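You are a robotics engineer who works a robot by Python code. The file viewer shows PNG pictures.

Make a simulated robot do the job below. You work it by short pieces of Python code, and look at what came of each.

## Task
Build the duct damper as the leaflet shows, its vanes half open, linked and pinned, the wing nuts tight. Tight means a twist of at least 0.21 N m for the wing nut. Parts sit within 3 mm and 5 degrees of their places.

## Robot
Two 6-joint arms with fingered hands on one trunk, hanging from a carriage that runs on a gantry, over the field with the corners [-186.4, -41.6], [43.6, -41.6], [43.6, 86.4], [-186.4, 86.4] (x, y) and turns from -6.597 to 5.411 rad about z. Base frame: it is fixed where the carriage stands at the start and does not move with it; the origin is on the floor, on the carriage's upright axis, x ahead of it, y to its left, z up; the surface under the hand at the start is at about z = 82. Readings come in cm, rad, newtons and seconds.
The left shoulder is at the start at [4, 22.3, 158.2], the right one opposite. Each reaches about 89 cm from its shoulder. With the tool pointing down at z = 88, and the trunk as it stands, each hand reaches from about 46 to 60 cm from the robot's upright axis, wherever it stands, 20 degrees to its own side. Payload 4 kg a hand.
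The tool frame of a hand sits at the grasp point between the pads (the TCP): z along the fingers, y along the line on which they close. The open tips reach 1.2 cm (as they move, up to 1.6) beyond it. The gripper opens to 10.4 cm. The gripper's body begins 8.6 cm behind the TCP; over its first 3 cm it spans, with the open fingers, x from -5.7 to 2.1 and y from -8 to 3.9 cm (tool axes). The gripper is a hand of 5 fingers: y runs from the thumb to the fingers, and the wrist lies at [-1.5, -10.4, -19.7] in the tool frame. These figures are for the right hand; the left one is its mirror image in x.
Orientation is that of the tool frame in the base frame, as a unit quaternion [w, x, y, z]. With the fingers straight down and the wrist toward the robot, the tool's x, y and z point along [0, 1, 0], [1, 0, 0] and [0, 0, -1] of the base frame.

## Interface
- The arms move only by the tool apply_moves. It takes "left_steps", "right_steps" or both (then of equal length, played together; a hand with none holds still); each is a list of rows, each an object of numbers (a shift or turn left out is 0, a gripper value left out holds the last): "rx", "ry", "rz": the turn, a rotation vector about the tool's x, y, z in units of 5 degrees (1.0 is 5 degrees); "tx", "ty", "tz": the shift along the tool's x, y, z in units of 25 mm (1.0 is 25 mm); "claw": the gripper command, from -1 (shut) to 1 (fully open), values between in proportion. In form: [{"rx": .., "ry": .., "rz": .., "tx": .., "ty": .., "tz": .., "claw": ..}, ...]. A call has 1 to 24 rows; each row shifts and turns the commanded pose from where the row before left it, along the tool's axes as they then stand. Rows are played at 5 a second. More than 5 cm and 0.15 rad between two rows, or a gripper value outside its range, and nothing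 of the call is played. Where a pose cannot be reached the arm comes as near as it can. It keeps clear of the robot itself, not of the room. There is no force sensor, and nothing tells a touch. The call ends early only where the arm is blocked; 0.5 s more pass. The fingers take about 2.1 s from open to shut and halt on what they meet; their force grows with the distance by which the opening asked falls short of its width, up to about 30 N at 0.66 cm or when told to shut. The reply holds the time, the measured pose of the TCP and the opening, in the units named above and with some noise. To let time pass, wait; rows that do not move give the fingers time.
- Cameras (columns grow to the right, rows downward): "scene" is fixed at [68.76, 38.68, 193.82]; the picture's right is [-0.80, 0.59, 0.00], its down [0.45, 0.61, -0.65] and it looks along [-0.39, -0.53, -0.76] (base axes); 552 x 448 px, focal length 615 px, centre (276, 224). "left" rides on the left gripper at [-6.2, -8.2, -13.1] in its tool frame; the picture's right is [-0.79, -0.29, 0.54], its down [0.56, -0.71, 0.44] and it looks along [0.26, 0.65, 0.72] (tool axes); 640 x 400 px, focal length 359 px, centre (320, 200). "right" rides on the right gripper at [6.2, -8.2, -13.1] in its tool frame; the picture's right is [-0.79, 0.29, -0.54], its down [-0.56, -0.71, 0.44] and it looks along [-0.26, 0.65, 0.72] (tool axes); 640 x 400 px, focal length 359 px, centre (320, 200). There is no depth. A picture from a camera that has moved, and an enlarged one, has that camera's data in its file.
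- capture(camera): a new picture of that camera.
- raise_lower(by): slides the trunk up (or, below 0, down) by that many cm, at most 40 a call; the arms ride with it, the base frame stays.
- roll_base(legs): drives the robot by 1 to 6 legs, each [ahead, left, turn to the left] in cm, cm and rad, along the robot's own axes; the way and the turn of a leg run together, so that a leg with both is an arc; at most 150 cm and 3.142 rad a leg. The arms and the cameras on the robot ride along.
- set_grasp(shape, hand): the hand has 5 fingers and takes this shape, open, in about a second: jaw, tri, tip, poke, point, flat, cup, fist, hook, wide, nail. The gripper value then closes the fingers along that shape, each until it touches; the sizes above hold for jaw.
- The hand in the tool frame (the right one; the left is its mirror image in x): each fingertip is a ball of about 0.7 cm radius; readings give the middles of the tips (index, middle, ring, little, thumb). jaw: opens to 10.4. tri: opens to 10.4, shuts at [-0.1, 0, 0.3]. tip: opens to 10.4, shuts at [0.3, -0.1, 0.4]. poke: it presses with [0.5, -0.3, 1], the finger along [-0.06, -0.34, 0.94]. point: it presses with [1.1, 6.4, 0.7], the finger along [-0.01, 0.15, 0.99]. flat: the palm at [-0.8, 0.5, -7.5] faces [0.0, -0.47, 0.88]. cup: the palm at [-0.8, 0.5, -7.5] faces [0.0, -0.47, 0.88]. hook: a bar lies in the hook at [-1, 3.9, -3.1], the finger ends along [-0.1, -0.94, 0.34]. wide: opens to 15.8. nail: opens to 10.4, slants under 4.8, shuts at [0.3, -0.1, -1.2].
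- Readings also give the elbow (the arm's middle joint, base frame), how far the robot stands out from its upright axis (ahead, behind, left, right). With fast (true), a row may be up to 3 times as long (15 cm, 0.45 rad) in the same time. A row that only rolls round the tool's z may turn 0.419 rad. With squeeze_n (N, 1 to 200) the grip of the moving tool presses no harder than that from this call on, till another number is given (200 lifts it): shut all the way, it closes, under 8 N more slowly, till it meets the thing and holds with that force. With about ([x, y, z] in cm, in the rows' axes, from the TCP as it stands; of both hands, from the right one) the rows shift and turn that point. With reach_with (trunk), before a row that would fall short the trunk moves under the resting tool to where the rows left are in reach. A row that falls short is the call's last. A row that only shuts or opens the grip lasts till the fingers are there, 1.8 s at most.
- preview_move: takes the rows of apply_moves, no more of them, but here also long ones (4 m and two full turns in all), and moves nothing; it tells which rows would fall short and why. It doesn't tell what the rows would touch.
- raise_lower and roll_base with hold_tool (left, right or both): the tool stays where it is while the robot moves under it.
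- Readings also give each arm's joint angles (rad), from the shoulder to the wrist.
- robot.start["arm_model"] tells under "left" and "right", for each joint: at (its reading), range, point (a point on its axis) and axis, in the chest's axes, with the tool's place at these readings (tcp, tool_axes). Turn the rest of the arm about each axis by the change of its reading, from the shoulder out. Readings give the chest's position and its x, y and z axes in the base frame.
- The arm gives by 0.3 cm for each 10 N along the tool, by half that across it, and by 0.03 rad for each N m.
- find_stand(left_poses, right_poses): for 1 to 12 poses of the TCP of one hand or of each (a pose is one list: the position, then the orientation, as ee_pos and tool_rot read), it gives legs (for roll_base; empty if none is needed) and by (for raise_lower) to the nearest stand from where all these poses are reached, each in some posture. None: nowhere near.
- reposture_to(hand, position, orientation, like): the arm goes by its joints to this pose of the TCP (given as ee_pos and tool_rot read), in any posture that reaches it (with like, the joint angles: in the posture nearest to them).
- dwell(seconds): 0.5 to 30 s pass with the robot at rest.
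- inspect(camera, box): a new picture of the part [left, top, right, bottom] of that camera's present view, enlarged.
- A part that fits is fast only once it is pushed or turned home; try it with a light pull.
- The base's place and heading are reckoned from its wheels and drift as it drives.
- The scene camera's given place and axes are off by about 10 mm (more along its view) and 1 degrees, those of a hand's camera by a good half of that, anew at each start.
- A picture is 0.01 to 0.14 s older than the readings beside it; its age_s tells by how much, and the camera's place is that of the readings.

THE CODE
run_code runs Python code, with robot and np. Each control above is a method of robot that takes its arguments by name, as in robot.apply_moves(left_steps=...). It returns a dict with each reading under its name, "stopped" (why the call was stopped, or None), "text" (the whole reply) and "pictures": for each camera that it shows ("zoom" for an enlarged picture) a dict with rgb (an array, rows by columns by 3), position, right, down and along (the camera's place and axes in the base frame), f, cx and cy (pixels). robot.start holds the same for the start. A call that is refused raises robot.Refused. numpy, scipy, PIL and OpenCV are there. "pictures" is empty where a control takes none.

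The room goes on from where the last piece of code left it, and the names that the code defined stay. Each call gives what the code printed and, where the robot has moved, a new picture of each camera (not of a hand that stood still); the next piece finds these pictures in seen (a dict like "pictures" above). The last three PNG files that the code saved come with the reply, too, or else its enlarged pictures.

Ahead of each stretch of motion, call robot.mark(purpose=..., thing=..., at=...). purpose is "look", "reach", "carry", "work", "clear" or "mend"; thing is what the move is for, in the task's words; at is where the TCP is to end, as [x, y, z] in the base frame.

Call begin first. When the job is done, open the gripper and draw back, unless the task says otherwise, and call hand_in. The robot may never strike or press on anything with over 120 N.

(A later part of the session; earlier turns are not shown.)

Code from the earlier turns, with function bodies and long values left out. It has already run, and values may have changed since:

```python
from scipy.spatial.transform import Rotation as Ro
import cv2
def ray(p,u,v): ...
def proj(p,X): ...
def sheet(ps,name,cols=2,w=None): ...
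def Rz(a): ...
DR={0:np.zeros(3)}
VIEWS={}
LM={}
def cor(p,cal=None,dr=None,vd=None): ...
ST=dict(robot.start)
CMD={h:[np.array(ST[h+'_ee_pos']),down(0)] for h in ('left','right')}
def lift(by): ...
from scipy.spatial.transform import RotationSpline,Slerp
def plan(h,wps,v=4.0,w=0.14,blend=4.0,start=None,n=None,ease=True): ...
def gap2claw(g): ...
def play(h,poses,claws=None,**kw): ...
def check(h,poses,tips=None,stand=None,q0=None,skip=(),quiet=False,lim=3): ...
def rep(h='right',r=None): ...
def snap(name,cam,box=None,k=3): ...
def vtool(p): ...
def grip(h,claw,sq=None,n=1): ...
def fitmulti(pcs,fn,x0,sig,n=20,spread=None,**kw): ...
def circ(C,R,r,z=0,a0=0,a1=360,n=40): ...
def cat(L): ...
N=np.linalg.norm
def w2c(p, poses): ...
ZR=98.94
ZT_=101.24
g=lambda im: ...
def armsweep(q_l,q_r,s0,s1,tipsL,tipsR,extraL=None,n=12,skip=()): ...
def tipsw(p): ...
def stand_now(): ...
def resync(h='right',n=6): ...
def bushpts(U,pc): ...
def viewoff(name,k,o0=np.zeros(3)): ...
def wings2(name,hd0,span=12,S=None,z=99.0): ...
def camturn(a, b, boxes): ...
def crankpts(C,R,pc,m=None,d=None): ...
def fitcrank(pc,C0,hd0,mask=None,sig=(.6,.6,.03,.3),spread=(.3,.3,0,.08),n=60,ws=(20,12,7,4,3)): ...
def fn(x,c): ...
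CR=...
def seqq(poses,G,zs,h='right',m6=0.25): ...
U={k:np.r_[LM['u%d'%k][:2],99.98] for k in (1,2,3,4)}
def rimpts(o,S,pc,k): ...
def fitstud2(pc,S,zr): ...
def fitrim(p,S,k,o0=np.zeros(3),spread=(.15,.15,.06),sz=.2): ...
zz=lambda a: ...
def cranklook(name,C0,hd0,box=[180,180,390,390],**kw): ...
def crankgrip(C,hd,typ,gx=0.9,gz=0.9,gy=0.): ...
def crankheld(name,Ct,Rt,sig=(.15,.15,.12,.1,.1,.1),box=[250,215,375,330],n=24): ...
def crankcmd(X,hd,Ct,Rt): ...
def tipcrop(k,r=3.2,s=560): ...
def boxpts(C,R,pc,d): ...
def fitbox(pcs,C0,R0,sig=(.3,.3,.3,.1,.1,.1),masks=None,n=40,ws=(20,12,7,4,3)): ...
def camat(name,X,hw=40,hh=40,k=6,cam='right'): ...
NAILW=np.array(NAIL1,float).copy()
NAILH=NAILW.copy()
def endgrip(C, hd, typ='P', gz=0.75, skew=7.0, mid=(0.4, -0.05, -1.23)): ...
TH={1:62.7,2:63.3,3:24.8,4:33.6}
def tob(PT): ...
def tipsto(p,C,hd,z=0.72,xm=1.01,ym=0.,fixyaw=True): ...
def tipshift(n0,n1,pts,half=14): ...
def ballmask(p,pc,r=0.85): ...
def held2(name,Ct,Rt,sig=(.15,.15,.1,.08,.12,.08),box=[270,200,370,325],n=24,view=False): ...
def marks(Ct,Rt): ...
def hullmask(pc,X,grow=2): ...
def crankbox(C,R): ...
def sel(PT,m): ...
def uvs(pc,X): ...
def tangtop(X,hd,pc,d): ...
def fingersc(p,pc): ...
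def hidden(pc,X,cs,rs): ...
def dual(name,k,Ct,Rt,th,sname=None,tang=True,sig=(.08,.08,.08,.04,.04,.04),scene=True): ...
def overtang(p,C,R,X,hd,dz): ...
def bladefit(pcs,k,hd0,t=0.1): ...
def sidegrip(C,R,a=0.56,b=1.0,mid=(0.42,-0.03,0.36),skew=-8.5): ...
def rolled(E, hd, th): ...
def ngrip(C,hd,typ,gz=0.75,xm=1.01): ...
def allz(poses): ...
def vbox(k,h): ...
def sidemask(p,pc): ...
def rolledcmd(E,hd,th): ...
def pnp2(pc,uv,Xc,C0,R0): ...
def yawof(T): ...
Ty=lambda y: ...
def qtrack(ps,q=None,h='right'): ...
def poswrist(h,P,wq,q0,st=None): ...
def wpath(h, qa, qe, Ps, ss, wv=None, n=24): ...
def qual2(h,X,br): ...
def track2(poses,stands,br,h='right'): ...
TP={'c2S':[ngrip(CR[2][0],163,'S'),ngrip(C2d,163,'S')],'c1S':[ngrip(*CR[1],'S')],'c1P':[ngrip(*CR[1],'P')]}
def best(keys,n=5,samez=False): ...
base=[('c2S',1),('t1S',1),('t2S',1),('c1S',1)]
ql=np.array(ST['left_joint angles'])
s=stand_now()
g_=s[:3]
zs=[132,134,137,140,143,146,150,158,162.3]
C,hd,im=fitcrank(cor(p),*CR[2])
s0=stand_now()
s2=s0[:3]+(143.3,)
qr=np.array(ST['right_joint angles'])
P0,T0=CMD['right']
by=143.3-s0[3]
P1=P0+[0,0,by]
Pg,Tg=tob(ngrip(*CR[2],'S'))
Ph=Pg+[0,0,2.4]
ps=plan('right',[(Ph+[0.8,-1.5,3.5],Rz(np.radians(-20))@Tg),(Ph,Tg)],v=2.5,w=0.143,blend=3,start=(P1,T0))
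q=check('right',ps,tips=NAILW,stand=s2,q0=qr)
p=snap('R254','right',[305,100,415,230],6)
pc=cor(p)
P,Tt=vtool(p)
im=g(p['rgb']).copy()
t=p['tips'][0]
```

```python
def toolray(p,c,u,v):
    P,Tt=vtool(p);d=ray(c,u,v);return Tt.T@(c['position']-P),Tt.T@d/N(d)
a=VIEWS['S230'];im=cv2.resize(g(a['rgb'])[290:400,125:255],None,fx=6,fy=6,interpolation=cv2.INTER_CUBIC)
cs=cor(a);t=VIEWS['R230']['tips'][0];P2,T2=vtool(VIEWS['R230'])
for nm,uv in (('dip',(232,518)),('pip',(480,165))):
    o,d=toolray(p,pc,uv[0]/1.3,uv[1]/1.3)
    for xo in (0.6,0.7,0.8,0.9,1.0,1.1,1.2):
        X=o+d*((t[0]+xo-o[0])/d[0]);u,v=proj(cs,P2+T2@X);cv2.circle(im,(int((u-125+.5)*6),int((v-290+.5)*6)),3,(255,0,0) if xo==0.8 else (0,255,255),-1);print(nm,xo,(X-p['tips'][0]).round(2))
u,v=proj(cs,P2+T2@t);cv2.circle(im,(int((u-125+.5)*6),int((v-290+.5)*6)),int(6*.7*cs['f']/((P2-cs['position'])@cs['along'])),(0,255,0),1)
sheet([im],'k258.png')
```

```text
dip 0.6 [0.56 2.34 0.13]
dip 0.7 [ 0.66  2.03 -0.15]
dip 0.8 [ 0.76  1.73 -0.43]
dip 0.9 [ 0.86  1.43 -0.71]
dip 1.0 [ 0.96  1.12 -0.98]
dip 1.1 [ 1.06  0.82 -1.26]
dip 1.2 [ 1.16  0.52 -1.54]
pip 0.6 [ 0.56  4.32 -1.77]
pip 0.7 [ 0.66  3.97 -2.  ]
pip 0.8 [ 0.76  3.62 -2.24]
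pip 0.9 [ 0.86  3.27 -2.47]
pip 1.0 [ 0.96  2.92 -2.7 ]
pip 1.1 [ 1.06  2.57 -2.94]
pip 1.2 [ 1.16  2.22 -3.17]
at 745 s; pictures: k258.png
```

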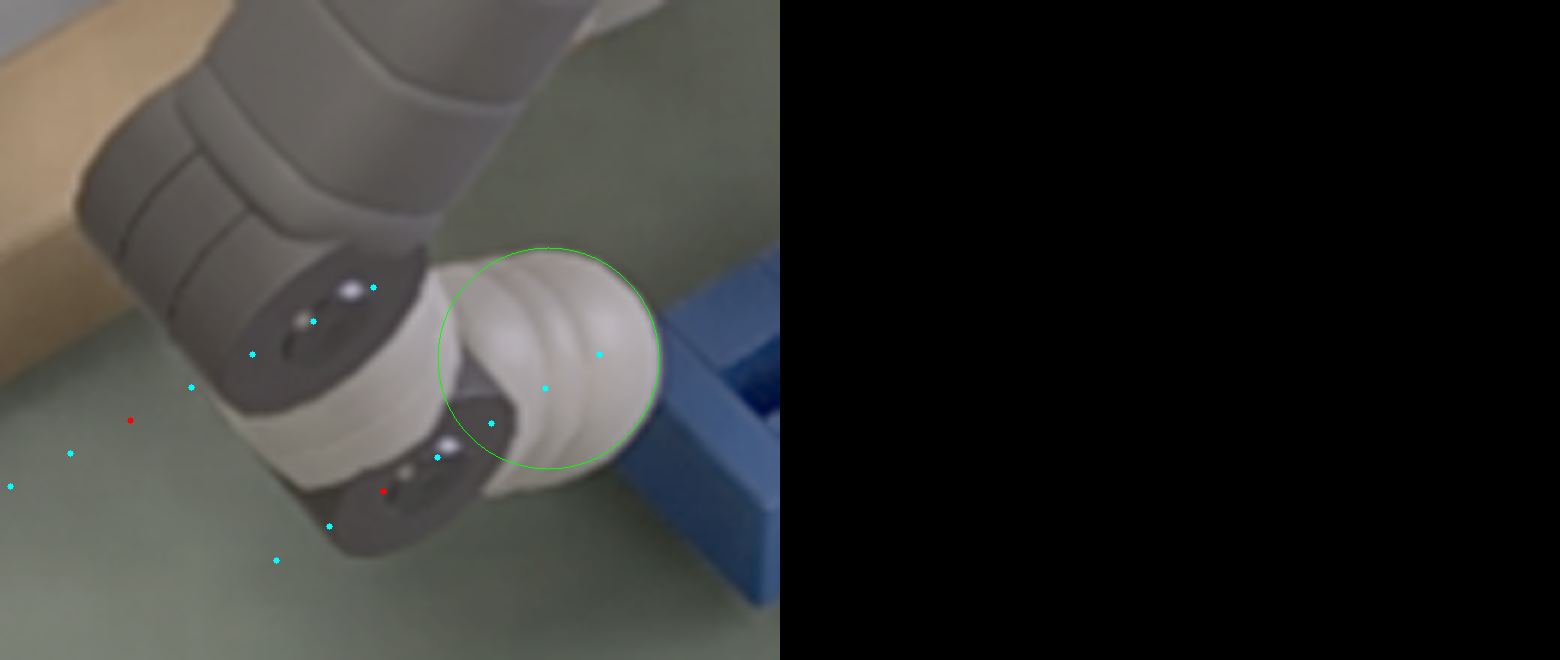

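```python
lift(by);resync('right')
Pg,Tg=tob(ngrip(*CR[2],'S'));Ph=Pg+Rz(np.radians(163))@[-0.1,0,2.0]
ps=plan('right',[(Ph+[0.9,-1.5,3.5],Rz(np.radians(-20))@Tg),(Ph,Tg)],v=2.5,w=0.143,blend=3);check('right',ps,tips=NAILW)
play('right',ps,[gap2claw(4.35)]*len(ps));rep()
p,C,hd=cranklook('R255',*CR[2],box=[190,150,420,380]);print(ST['right_fingertips'])
```

```text
resync [-0.03 -0.09 -0.05] [ 0.05  0.12 -0.04] sd [0.05 0.06 0.02]
rows 11 ikerr 0.00 maxdq 0.11 qend [-0.15  0.68  0.    1.34 -2.63  1.88 -0.31] min|q6| 1.70 margin 0.09(j6) [(0.6, 'postR', 'nailj', 8), (0.9, 'nest', 'tip0', 10), (1.3, 'rail', 'nailj', 10), (2.0, 'table', 'tip4', 10), (2.6, 'vane1', 'nailj', 10)]
right t 750.2 P [ 34.18 -38.88  83.51] dP [0.02 0.03 0.  ] dR [-0.06  0.15 -0.03] gap 4.14 q [-0.15  0.67  0.    1.34 -2.64  1.88 -0.31]
crank q 0.79 [ 34.87 -39.61  82.03] hd 163.1
tips in crank frame [[3.75, -0.05, 2.75], [0.22, -1.5, 6.06], [-1.96, -0.05, 2.71]]
[[0.86, 2.8, -1.2], [-1.06, -0.39, -4.6], [-2.59, -0.62, -5.48], [-4.16, -1.05, -6.16], [0.06, -2.85, -1.32]]
at 750 s; pictures: scene, right, left, R255.png
```

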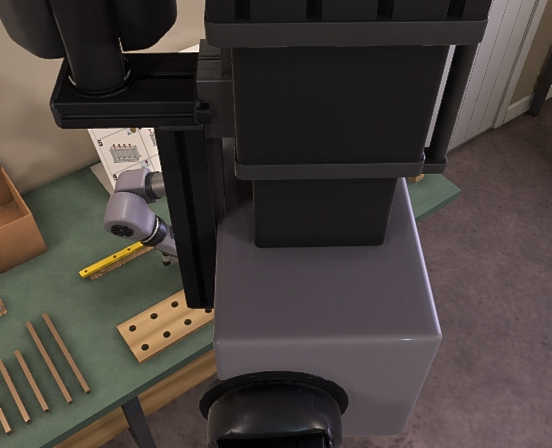

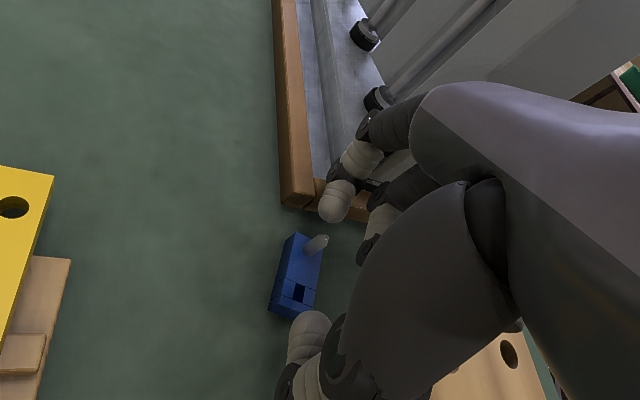

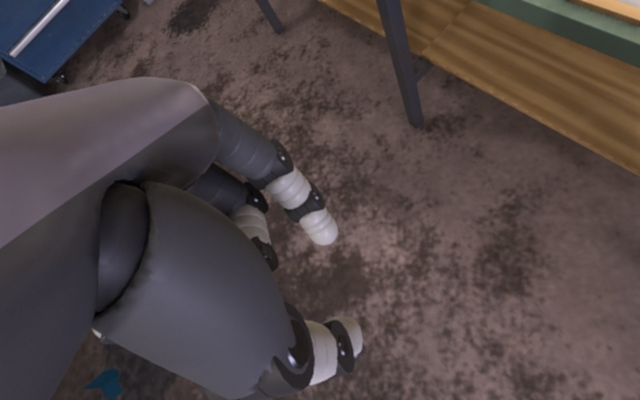

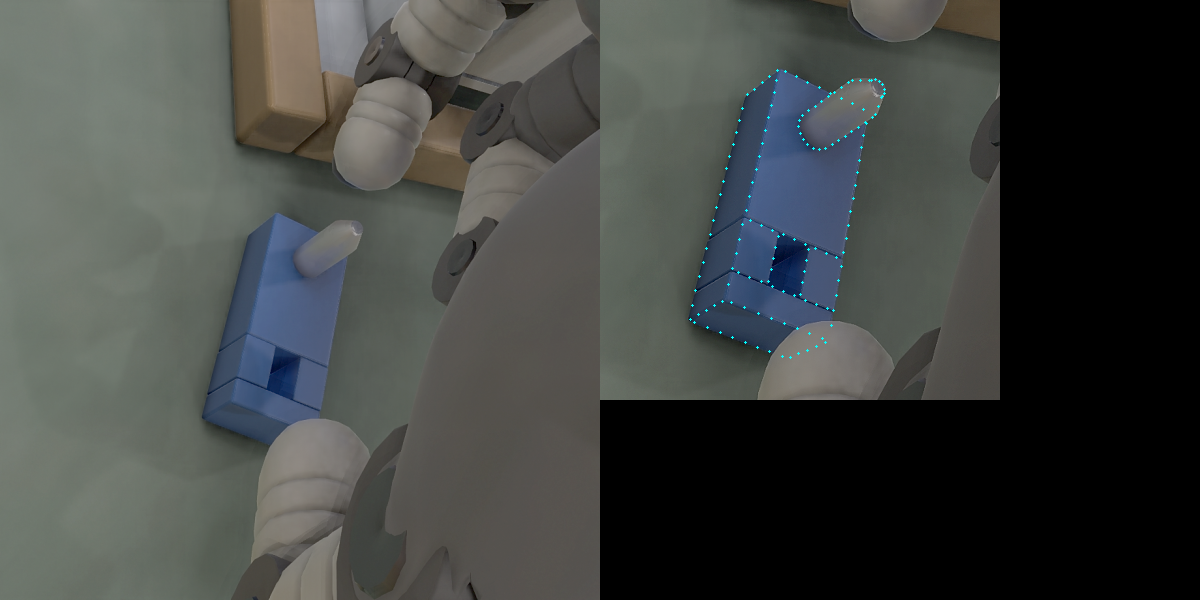

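```python
P,Tt=vtool(p);Rc=Rz(np.radians(hd));t0_=(tipsw(p)[0]-C)@Rc
pth=[(3.75,2.3),(3.7,1.85),(3.45,1.66),(3.05,1.64),(2.6,1.6),(2.15,1.55),(1.75,1.5),(1.55,1.5)]
play('right',w2c(p,[(P+Rc@(np.array([x_,0,z_])-t0_),Tt) for x_,z_ in pth]));rep()
p,C,hd=cranklook('R256',C+Rc@[-1.7,0,0],hd,box=[220,170,400,360]);print(ST['right_fingertips'])
```

```text
right t 752.1 P [ 36.21 -39.47  82.24] dP [-0.04  0.13 -0.02] dR [ 0.    0.11 -0.06] gap 4.21 q [-0.07  0.62  0.    1.25 -2.72  1.88 -0.35]
crank q 0.83 [ 36.55 -40.02  82.05] hd 163.6
tips in crank frame [[3.36, -0.01, 1.46], [-0.17, -1.42, 4.77], [-2.35, 0.04, 1.43]]
[[0.86, 2.8, -1.2], [-1.06, -0.39, -4.6], [-2.59, -0.62, -5.48], [-4.16, -1.05, -6.16], [0.06, -2.85, -1.32]]
at 752 s; pictures: scene, right, R256.png
```

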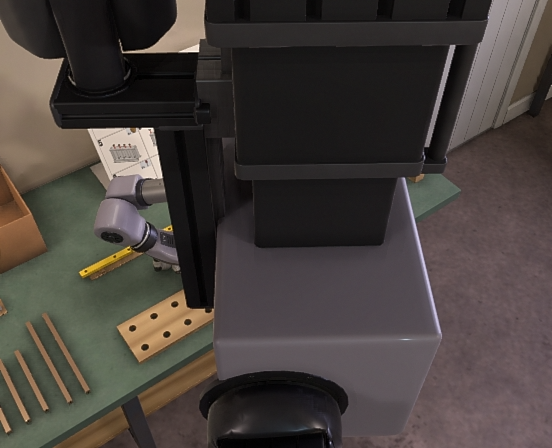

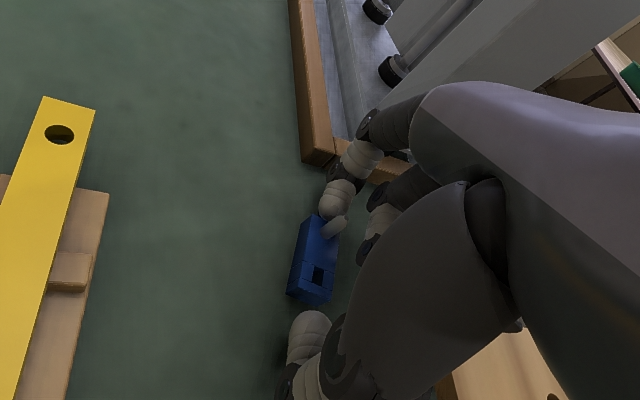

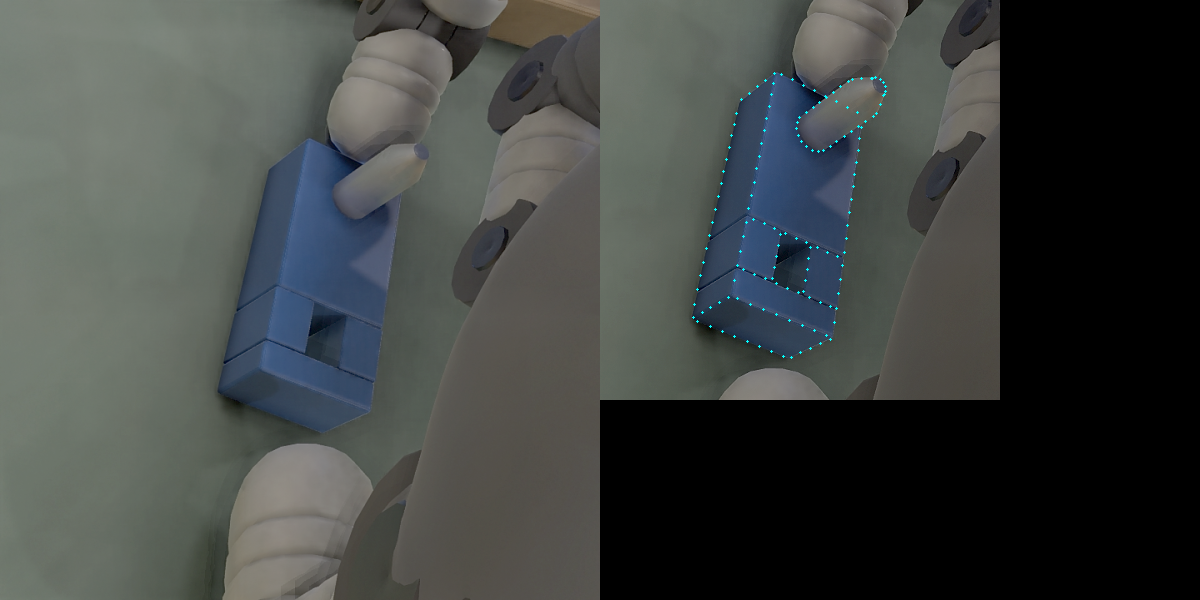

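```python
Pg,Tg=tipsto(p,C,hd,0.6,xm=0.93,ym=0.03)
play('right',[(Pg+[0,0,z],Tg) for z in (0.75,0.35,0.1,0)])
grip('right',-1,6,2);rep()
p=snap('R257','right',[270,200,370,325],6);P,Tt=vtool(p)
p,Ct,Rt,im0=held2('R257',Tt.T@(C-P),Tt.T@Rz(np.radians(hd)),view=True)
t=(tipsw(p)[[0,4]]-(P+Tt@Ct))@(Tt@Rt);assert t[:,2].max()<0.85 and abs(t[:,1]).max()<0.4
robot.mark(purpose='carry',thing='blue crank onto tang 2',at=[16.4,-32.6,99.4])
P0,T0=CMD['right'];play('right',[(P0+[0.1*z,0,z],T0) for z in (0.5,1.3,2.1)]);rep()
p,Ct,Rt,im=held2('R258',Ct,Rt);sheet([im0,im],'k259.png')
```

```text
yaw corr 0.5 shift [-0.41  0.11 -0.85]
right t 753.8 P [ 35.85 -39.51  81.45] dP [ 0.02 -0.02  0.04] dR [-0.05 -0.05 -0.03] gap 3.44 q [-0.07  0.61  0.    1.24 -2.73  1.85 -0.36]
held q 0.64 dx [ 0.03 -0.    0.05] dr [ 4.1 -0.1  1.3] sd [0.01 0.02 0.02] [0.2 0.2 0.2] | base [ 36.54 -40.05  82.  ] hd 162.3 axis [-0.07  0.03  1.  ] tips [[3.06, 0.19, 0.95], [-1.84, 0.01, 0.59]]
Traceback (most recent call last):
  File "code505", line 6, in <module>
    t=(tipsw(p)[[0,4]]-(P+Tt@Ct))@(Tt@Rt);assert t[:,2].max()<0.85 and abs(t[:,1]).max()<0.4
                                                 ^^^^^^^^^^^^^^^^^^^^^^^^^^^^^^^^^^^^^^^^^^^
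AssertionError
at 754 s; pictures: scene, right, 3657_zoom.png, 3658_zoom.png
```

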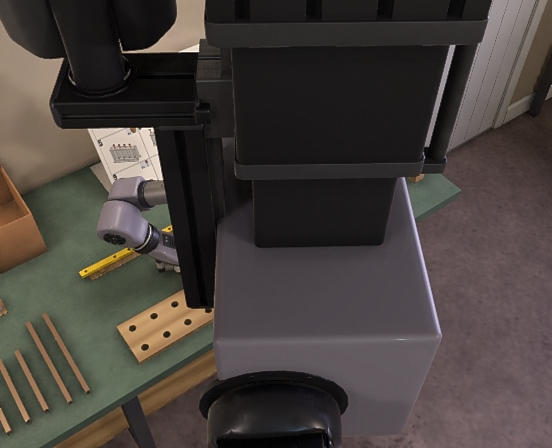

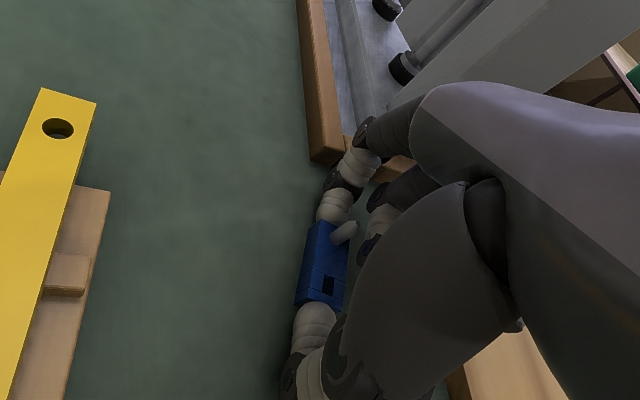

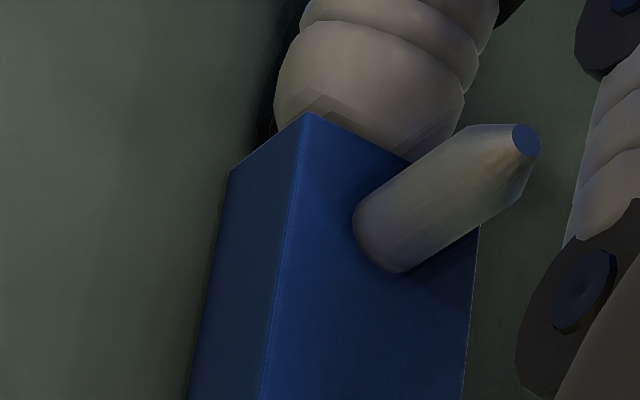

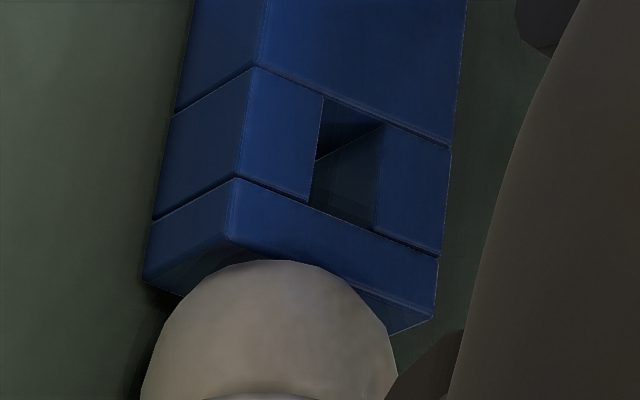

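```python
Ct0=Tt.T@(C+Rz(np.radians(hd))@[-0.3,0,0]-P)
p,Ct,Rt,im0=held2('R257',Ct0,Tt.T@Rz(np.radians(hd)),view=True,n=40);print(p['tips'][[0,4]])
sheet([im0],'k259.png')
```

```text
held q 0.78 dx [ 0.04 -0.01 -0.01] dr [ 0.6 -0.2 -0.6] sd [0.01 0.02 0.02] [0.3 0.2 0.2] | base [ 36.83 -40.15  82.06] hd 164.2 axis [-0.01  0.    1.  ] tips [[3.42, 0.07, 0.71], [-1.5, 0.04, 0.65]]
[[ 0.77  2.24 -1.22]
 [ 0.01 -2.62 -1.34]]
at 754 s; pictures: k259.png
```

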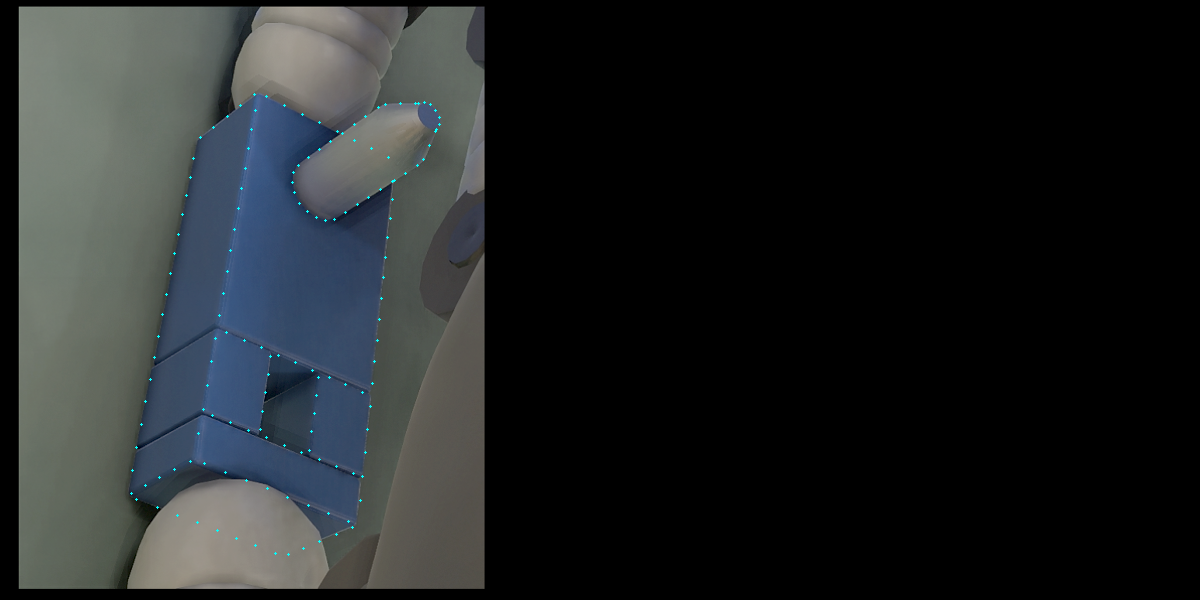

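```python
robot.mark(purpose='carry',thing='blue crank onto tang 2',at=[16.4,-32.6,99.4])
P0,T0=CMD['right'];by=162.3-stand_now()[3];s0=stand_now();s2=s0[:3]+(162.3,)
l3=[(P0+[0.1*z,0,z],T0) for z in (0.5,1.3,2.1)];q1=check('right',l3,tips=NAILH,quiet=True)
print(armsweep(ql,q1,s0,s2,ST['left_fingertips'],NAILH,n=10))
def tohover(k,hdk,Ct,Rt,start,via):
    Ph,Th=crankcmd(np.r_[U[k][:2],ZT_]+Rz(np.radians(hdk))@[0,-0.8,0.7],hdk,Ct,Rt);P1,T1=start;Tm=lambda f:Slerp([0,1],Ro.from_matrix([T1,Th]))([f]).as_matrix()[0]
    return plan('right',[(np.array(v[:3],float),Tm(v[3])) for v in via]+[(Ph+[0.3,-0.3,1.8],Th),(Ph,Th)],v=3.0,w=0.14,blend=4,start=start)
via=[(31,-41,104.5,.3),(22,-38,105,.75)]
ps=tohover(2,TH[2],Ct,Rt,(l3[-1][0]+[0,0,by],T0),via);check('right',ps,tips=NAILH,stand=s2,q0=q1)
play('right',l3);rep()
p,Ct,Rt,im=held2('R258',Ct,Rt);sheet([im],'k260.png')
```

```text
[(2.0, 'nest', 'right', 'nailj', np.float64(0.0)), (2.0, 'toprail', 'right', 'nailj', np.float64(0.6)), (2.2, 'toprail', 'right', 'nailj', np.float64(0.4))]
rows 15 ikerr 0.00 maxdq 0.14 qend [-0.78  0.89  0.    0.97 -1.08  1.19  0.38] min|q6| 1.17 margin 0.10(j6) [(0.9, 'shaft2', 'tip4', 14), (1.8, 'bush2', 'tip4', 14), (2.6, 'shaft1', 'f3', 14), (2.9, 'toprail', 'tip4', 14)]
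right t 754.9 P [ 35.91 -39.57  83.43] dP [-0.14 -0.08 -0.07] dR [-0.04  0.   -0.15] gap 3.18 q [-0.09  0.64  0.    1.31 -2.69  1.91 -0.34]
held q 0.72 dx [-0.02  0.03  0.08] dr [-1.1  0.9 -0.6] sd [0.01 0.02 0.02] [0.3 0.2 0.2] | base [ 36.86 -40.18  83.96] hd 164.6 axis [0.01 0.01 1.  ] tips [[3.26, 0.1, 0.76], [-1.39, 0.03, 0.73]]
at 755 s; pictures: scene, right, k260.png
```

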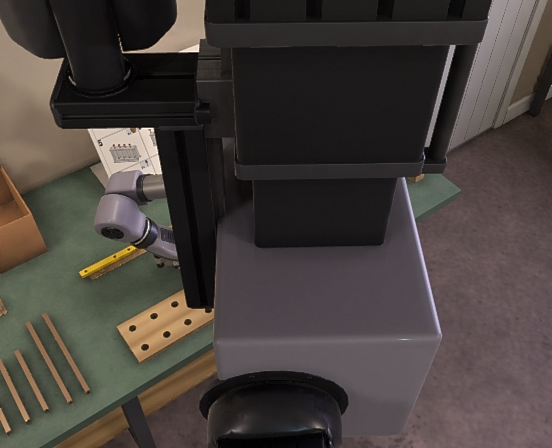

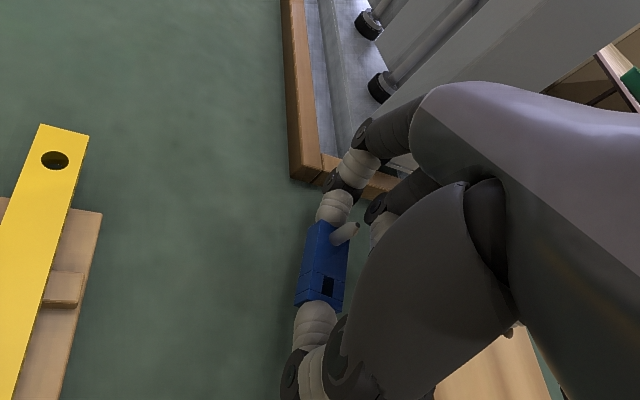

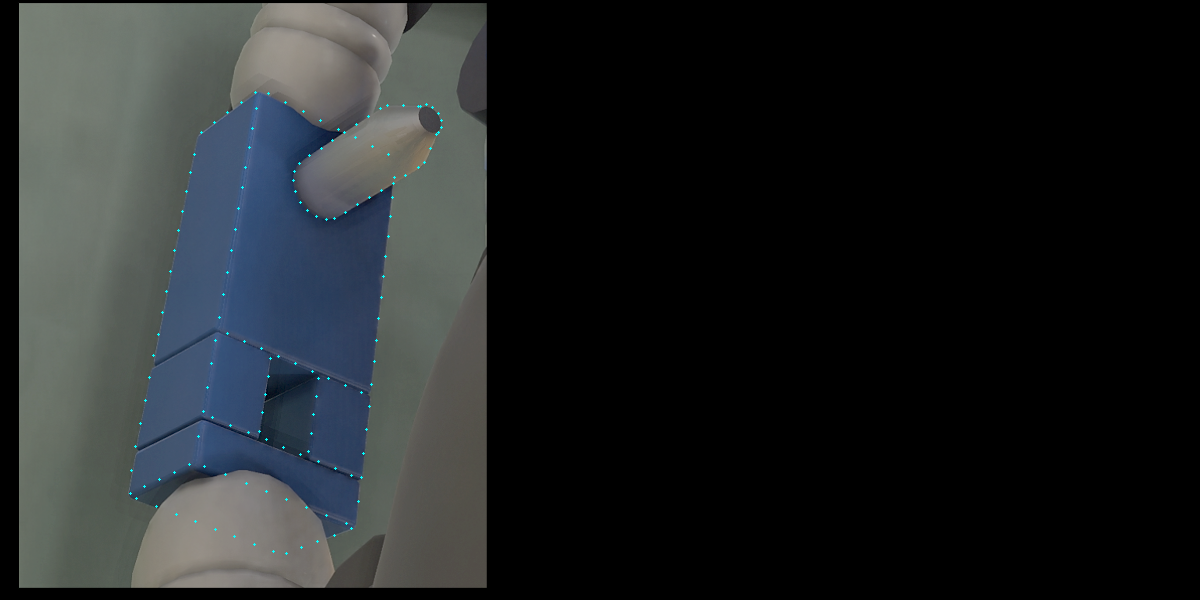

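```python
lift(by)
ps=tohover(2,TH[2],Ct,Rt,CMD['right'],via);check('right',ps,tips=NAILH)
play('right',ps);rep()
p,Ct,Rt,im=held2('R259',Ct,Rt,box=[235,205,365,345])
C,R,X,th,ims=dual('R259',2,Ct,Rt,TH[2],scene=False);sheet(ims+[g(p['rgb'])],'k261.png')
```

```text
rows 15 ikerr 0.00 maxdq 0.14 qend [-0.82  0.9   0.    1.   -1.05  1.15  0.37] min|q6| 1.13 margin 0.11(j6) [(1.0, 'shaft2', 'tip4', 14), (1.9, 'bush2', 'tip4', 14), (2.7, 'shaft1', 'f3', 14), (2.9, 'toprail', 'tip0', 14)]
right t 761.1 P [ 17.1 -32.9 101.4] dP [-0.05  0.05 -0.  ] dR [-0.05 -0.37 -0.03] gap 3.16 q [-0.81  0.9   0.    1.   -1.04  1.15  0.37]
held q 0.67 dx [-0.03  0.07  0.01] dr [ 1.1 -0.4 -0.5] sd [0.01 0.02 0.02] [0.3 0.2 0.2] | base [ 16.33 -33.68 101.92] hd 63.7 axis [-0.    0.02  1.  ] tips [[3.28, 0.07, 0.74], [-1.42, 0.12, 0.86]]
bush q 0.68 [-0.07  0.01  0.  ]
dual q 0.77 dC [ 0. -0. -0.] dr [-0.2  0.1 -0. ] oh [-0.16 -0.01  0.15] os [-0.08  0.04] tang [ 0.01 -0.  ] th 67.2 | tang tip in crank [-0.15  0.9  -0.53] hd 63.7 axis [0.   0.02 1.  ] tips [[3.28, 0.07, 0.75], [-1.42, 0.12, 0.86]]
at 761 s; pictures: scene, right, left, k261.png
```

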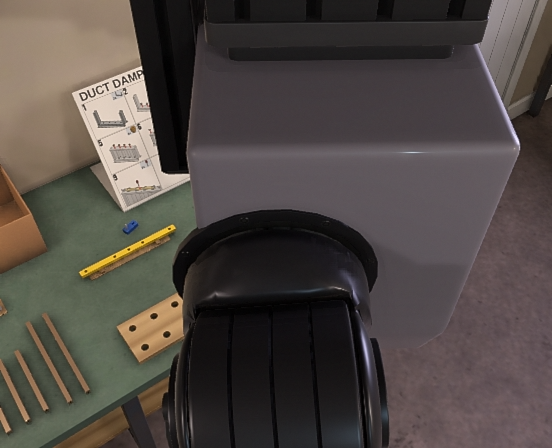

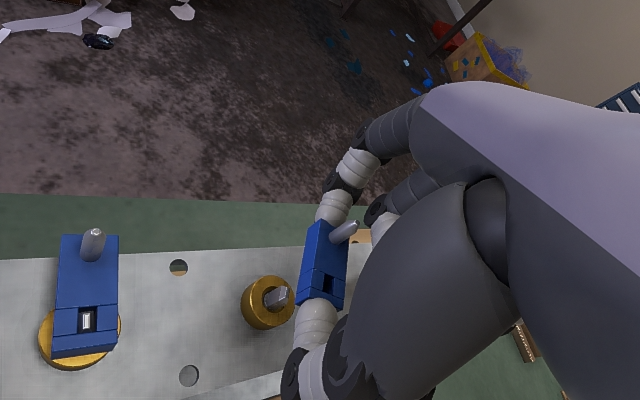

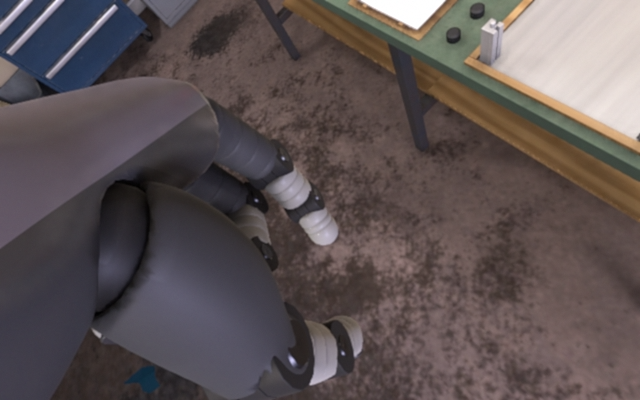

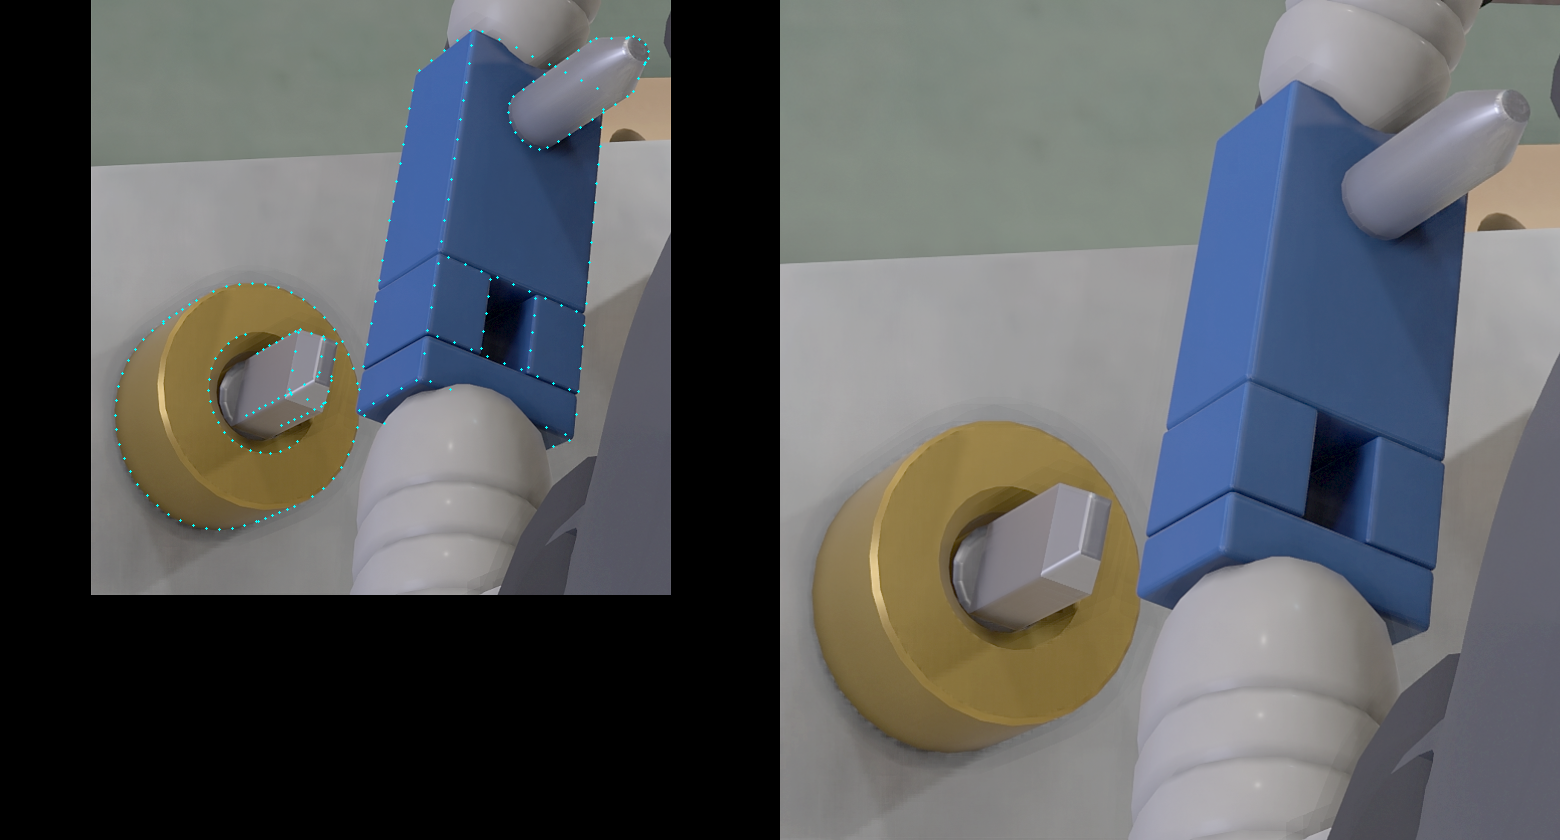

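```python
print(LM['u5'],LM['u6'])
def railoff(name,ks,holes=True,box=None,o0=np.zeros(3),arcs={}):
    p=VIEWS[name] if name in VIEWS else snap(name,'right',box,4);pc=cor(p);I=np.eye(3)
    def fn(x,c):
        L=[bushpts(np.r_[U[k][:2],ZR]+x,c) for k in ks]
        if holes: L+=[circ(np.r_[LM[u][:2],ZR]+x,I,0.35,0,n=30) for u in('u5','u6')]
        return cat(L)
    x,q,sd=fitmulti([pc],fn,o0,[.3,.3,.2],n=20,spread=[.08,.08,.05],gmin=0.008,ws=(8,5,3,3));print('railoff q %.2f'%q,x,sd)
    im=g(p['rgb']).copy()
    for u,v in uvs(pc,fn(x,pc)[0]): cv2.circle(im,(int(round(u)),int(round(v))),1,(0,255,255),-1)
    return x,im
o,im=railoff('R259w',(2,3),box=[20,220,320,400]);sheet([im],'k262.png')
pw=VIEWS['R259w'];print(pw['P']-p['P'])
C3t,h3t,im=fitcrank(cor(pw),U[3]+o,89,sig=(.1,.1,.05,.1),spread=(.05,.05,0,.03));print(C3t-o)
```

```text
[ 12.11 -35.51  98.94] [ 12.12 -31.31  98.94]
railoff q 0.46 [-0.04  0.03 -0.04] [0.   0.   0.01]
[0. 0. 0.]
crank q 0.64 [  8.58 -33.4  100.07] hd 87.8
[  8.63 -33.43 100.11]
at 761 s; pictures: none, as the robot has not moved
```

View k262.png

```text
The path k262.png is not an absolute path, it should start with `/`. Maybe you meant /k262.png?
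```

```python
o,im=railoff('R259w',(2,3));from PIL import Image;Image.fromarray(im).save('k263.png')
for k in (2,3): viewoff('R259w',k)
```

```text
railoff q 0.46 [-0.04  0.03 -0.04] [0.   0.   0.01]
bush q 0.74 [-0.08  0.01  0.  ]
bush q 0.51 [-0.09 -0.05 -0.  ]
at 761 s; pictures: k263.png
```

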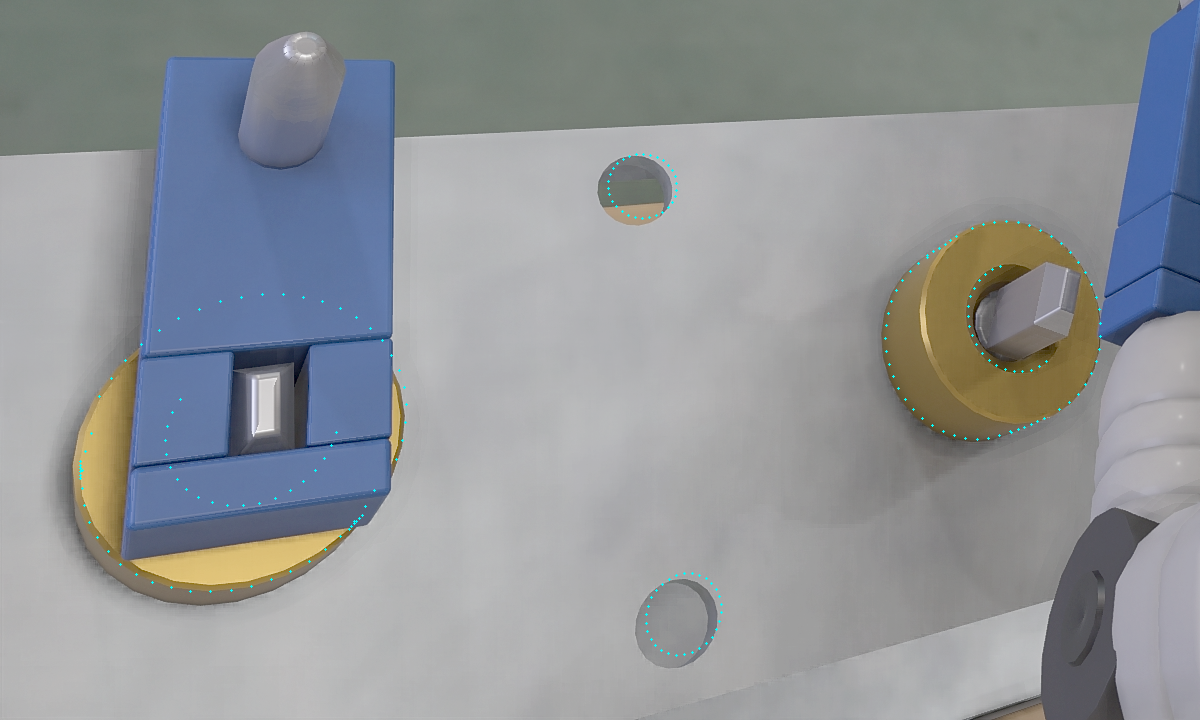

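```python
def railoff(name,ks,holes=True,box=None,o0=np.zeros(3),rh=0.375):
    p=VIEWS[name] if name in VIEWS else snap(name,'right',box,4);pc=cor(p);I=np.eye(3)
    def fn(x,c):
        L=[]
        for k in ks:
            Ub=np.r_[U[k][:2],ZR]+x;a=np.degrees(np.arctan2(*(c['position']-Ub)[1::-1]));L+=[circ(Ub,I,1.09,0.02,a-80,a+80,24)]
        if holes: L+=[circ(np.r_[LM[u][:2],ZR]+x,I,rh,0,n=30) for u in('u5','u6')]
        return cat(L)
    x,q,sd=fitmulti([pc],fn,o0,[.3,.3,.2],n=60,spread=[.1,.1,.1],gmin=0.008,ws=(8,5,3,3));print('railoff q %.2f'%q,x,sd)
    im=g(p['rgb']).copy()
    for u,v in uvs(pc,fn(x,pc)[0]): cv2.circle(im,(int(round(u)),int(round(v))),1,(0,255,255),-1)
    return x,im
o,im=railoff('R259w',(2,3),o0=np.array([-.16,-.01,.15]));Image.fromarray(im).save('k264.png')
```

```text
railoff q 0.76 [-0.14 -0.05  0.04] [0.01 0.   0.02]
at 761 s; pictures: k264.png
```

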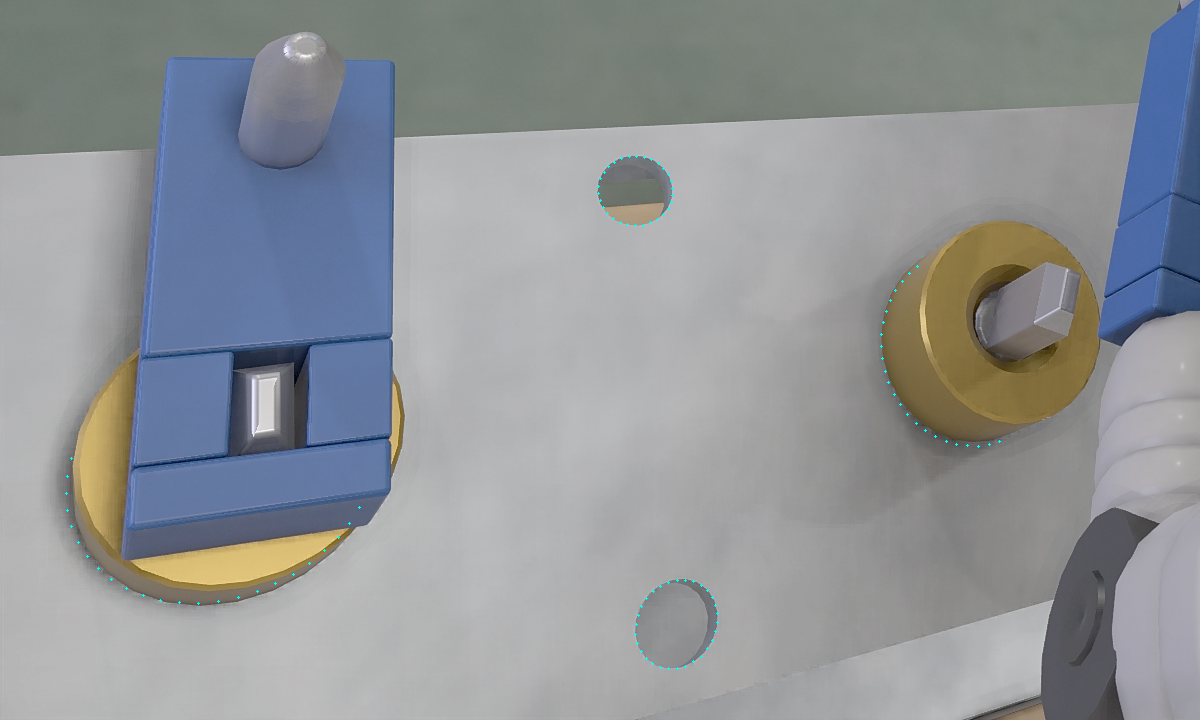

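```python
cp=cor(p)['position'];X=X+(X-cp)*((ZT_+0.08-X[2])/(X[2]-cp[2]));print(X,R.T@(X-C));hdk=65.
Xrel=X-(np.r_[U[2][:2],ZT_]+[-0.16+.045,-0.01+.03,0.08]);print(Xrel)
Pn,Tn=overtang(p,C,R,X,hdk,0.22)
P0,T0=CMD['right'];play('right',[((P0+Pn)/2+[0,0,0.1],Tn),(Pn,Tn)]);rep()
P,Tt=vtool(p);Ct,Rt=Tt.T@(C-P),Tt.T@R
p=snap('R260','right',[255,205,370,345],6)
C,R,X,th,ims=dual('R260',2,Ct,Rt,hdk,tang=False,scene=False);sheet(ims,'k265.png')
o,im=railoff('R260w',(),box=[150,230,260,400],o0=X-np.r_[U[2][:2],ZT_])
```

```text
[ 15.5  -33.42 101.32] [-0.12  0.87 -0.59]
[ 0.   -0.02  0.  ]
right t 761.8 P [ 16.33 -32.67 101.02] dP [ 0.02 -0.01 -0.03] dR [ 0.1  -0.14 -0.35] gap 3.16 q [-0.78  0.88  0.    0.94 -1.08  1.2   0.35]
bush q 0.46 [-0.01 -0.03  0.  ]
dual q 0.78 dC [ 0.    0.01 -0.01] dr [-0.7  0.6 -0.6] oh [-0.08 -0.06  0.1 ] os [-0.08  0.04] tang [0. 0.] th 65.0 | tang tip in crank [-0.03  0.04 -0.17] hd 64.1 axis [0.01 0.01 1.  ] tips [[3.26, 0.11, 0.81], [-1.45, 0.11, 0.85]]
railoff q 0.97 [-0.07 -0.1   0.04] [0.01 0.01 0.03]
at 762 s; pictures: scene, right, k265.png
```

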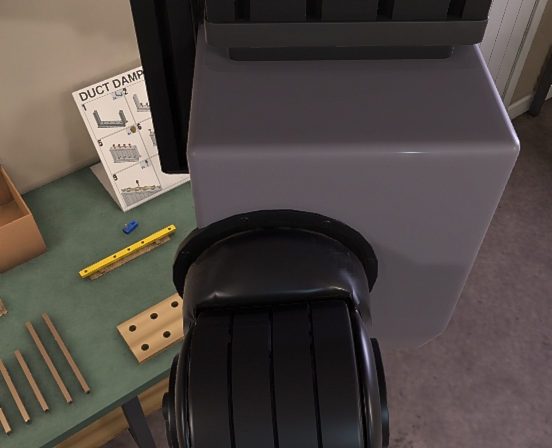

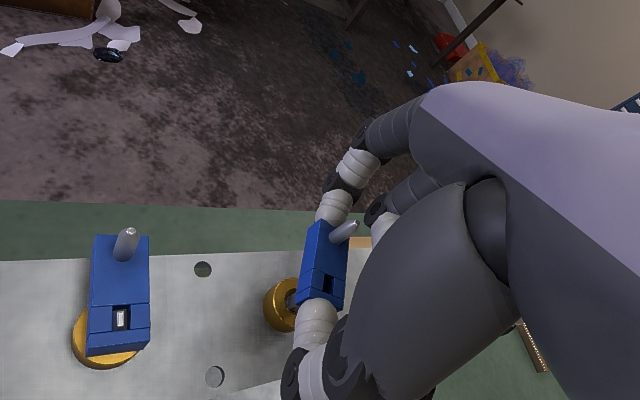

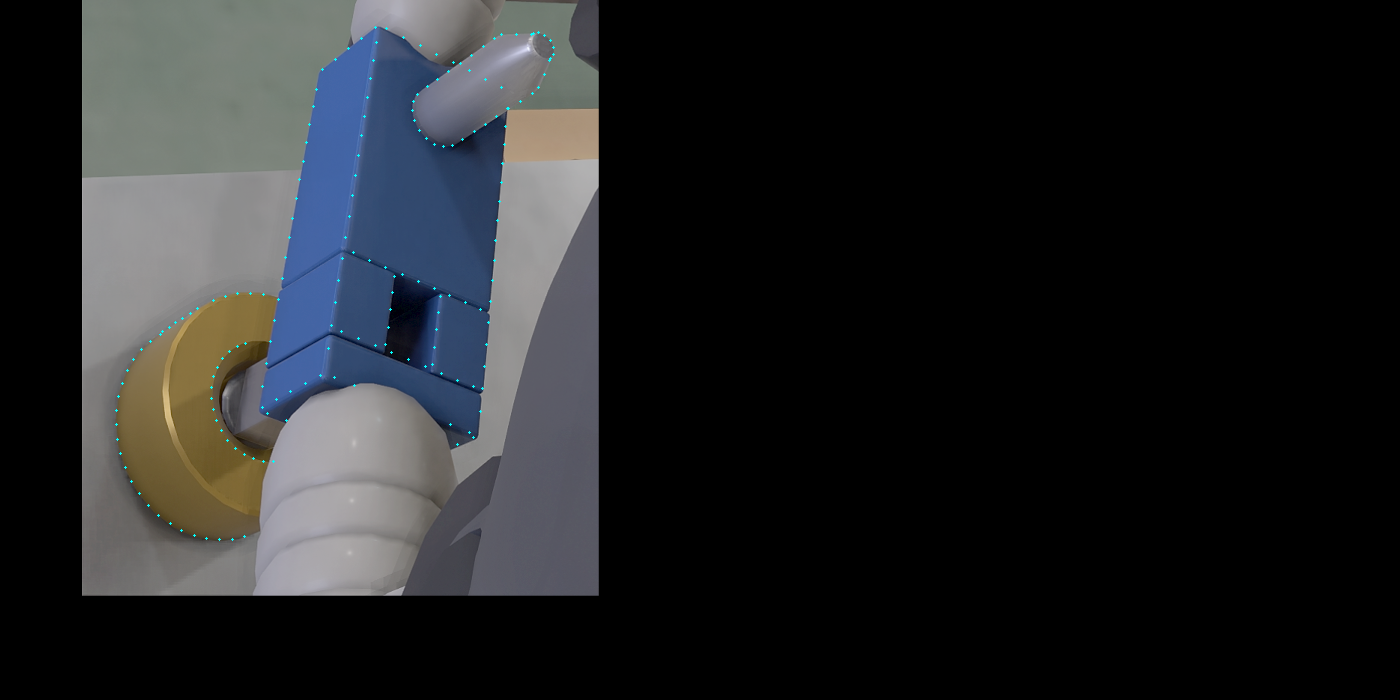

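```python
P,Tt=vtool(p);Ct,Rt=Tt.T@(C-P),Tt.T@R;X=X+[0.015,0.005,-0.03]
ps=[overtang(p,C,R,X,hdk,dz) for dz in (0.0,-0.25,-0.6,-0.95,-1.24)];check('right',ps,lim=1.5)
play('right',ps);rep()
p,Ct,Rt,im=held2('R261',Ct,Rt,box=[255,205,370,345]);sheet([im],'k266.png')
```

```text
rows 5 ikerr 0.01 maxdq 0.03 qend [-0.69  0.84  0.    0.84 -1.15  1.26  0.3 ] min|q6| 1.24 margin 0.40(j1) [(0.2, 'bush2', 'tip4', 4), (0.2, 'shaft2', 'tip4', 3), (1.3, 'toprail', 'tip0', 4)]
right t 763.1 P [ 16.31 -32.65  99.59] dP [ 0.05 -0.   -0.03] dR [ 0.02  0.28 -0.11] gap 3.13 q [-0.7   0.84  0.    0.85 -1.15  1.25  0.31]
held q 0.72 dx [ 0.01 -0.02  0.  ] dr [-1.4  0.2 -0.4] sd [0.01 0.02 0.02] [0.3 0.2 0.2] | base [ 15.55 -33.48 100.07] hd 65.7 axis [-0.   -0.02  1.  ] tips [[3.24, 0.05, 0.79], [-1.44, 0.05, 0.7]]
at 763 s; pictures: scene, right, k266.png
```

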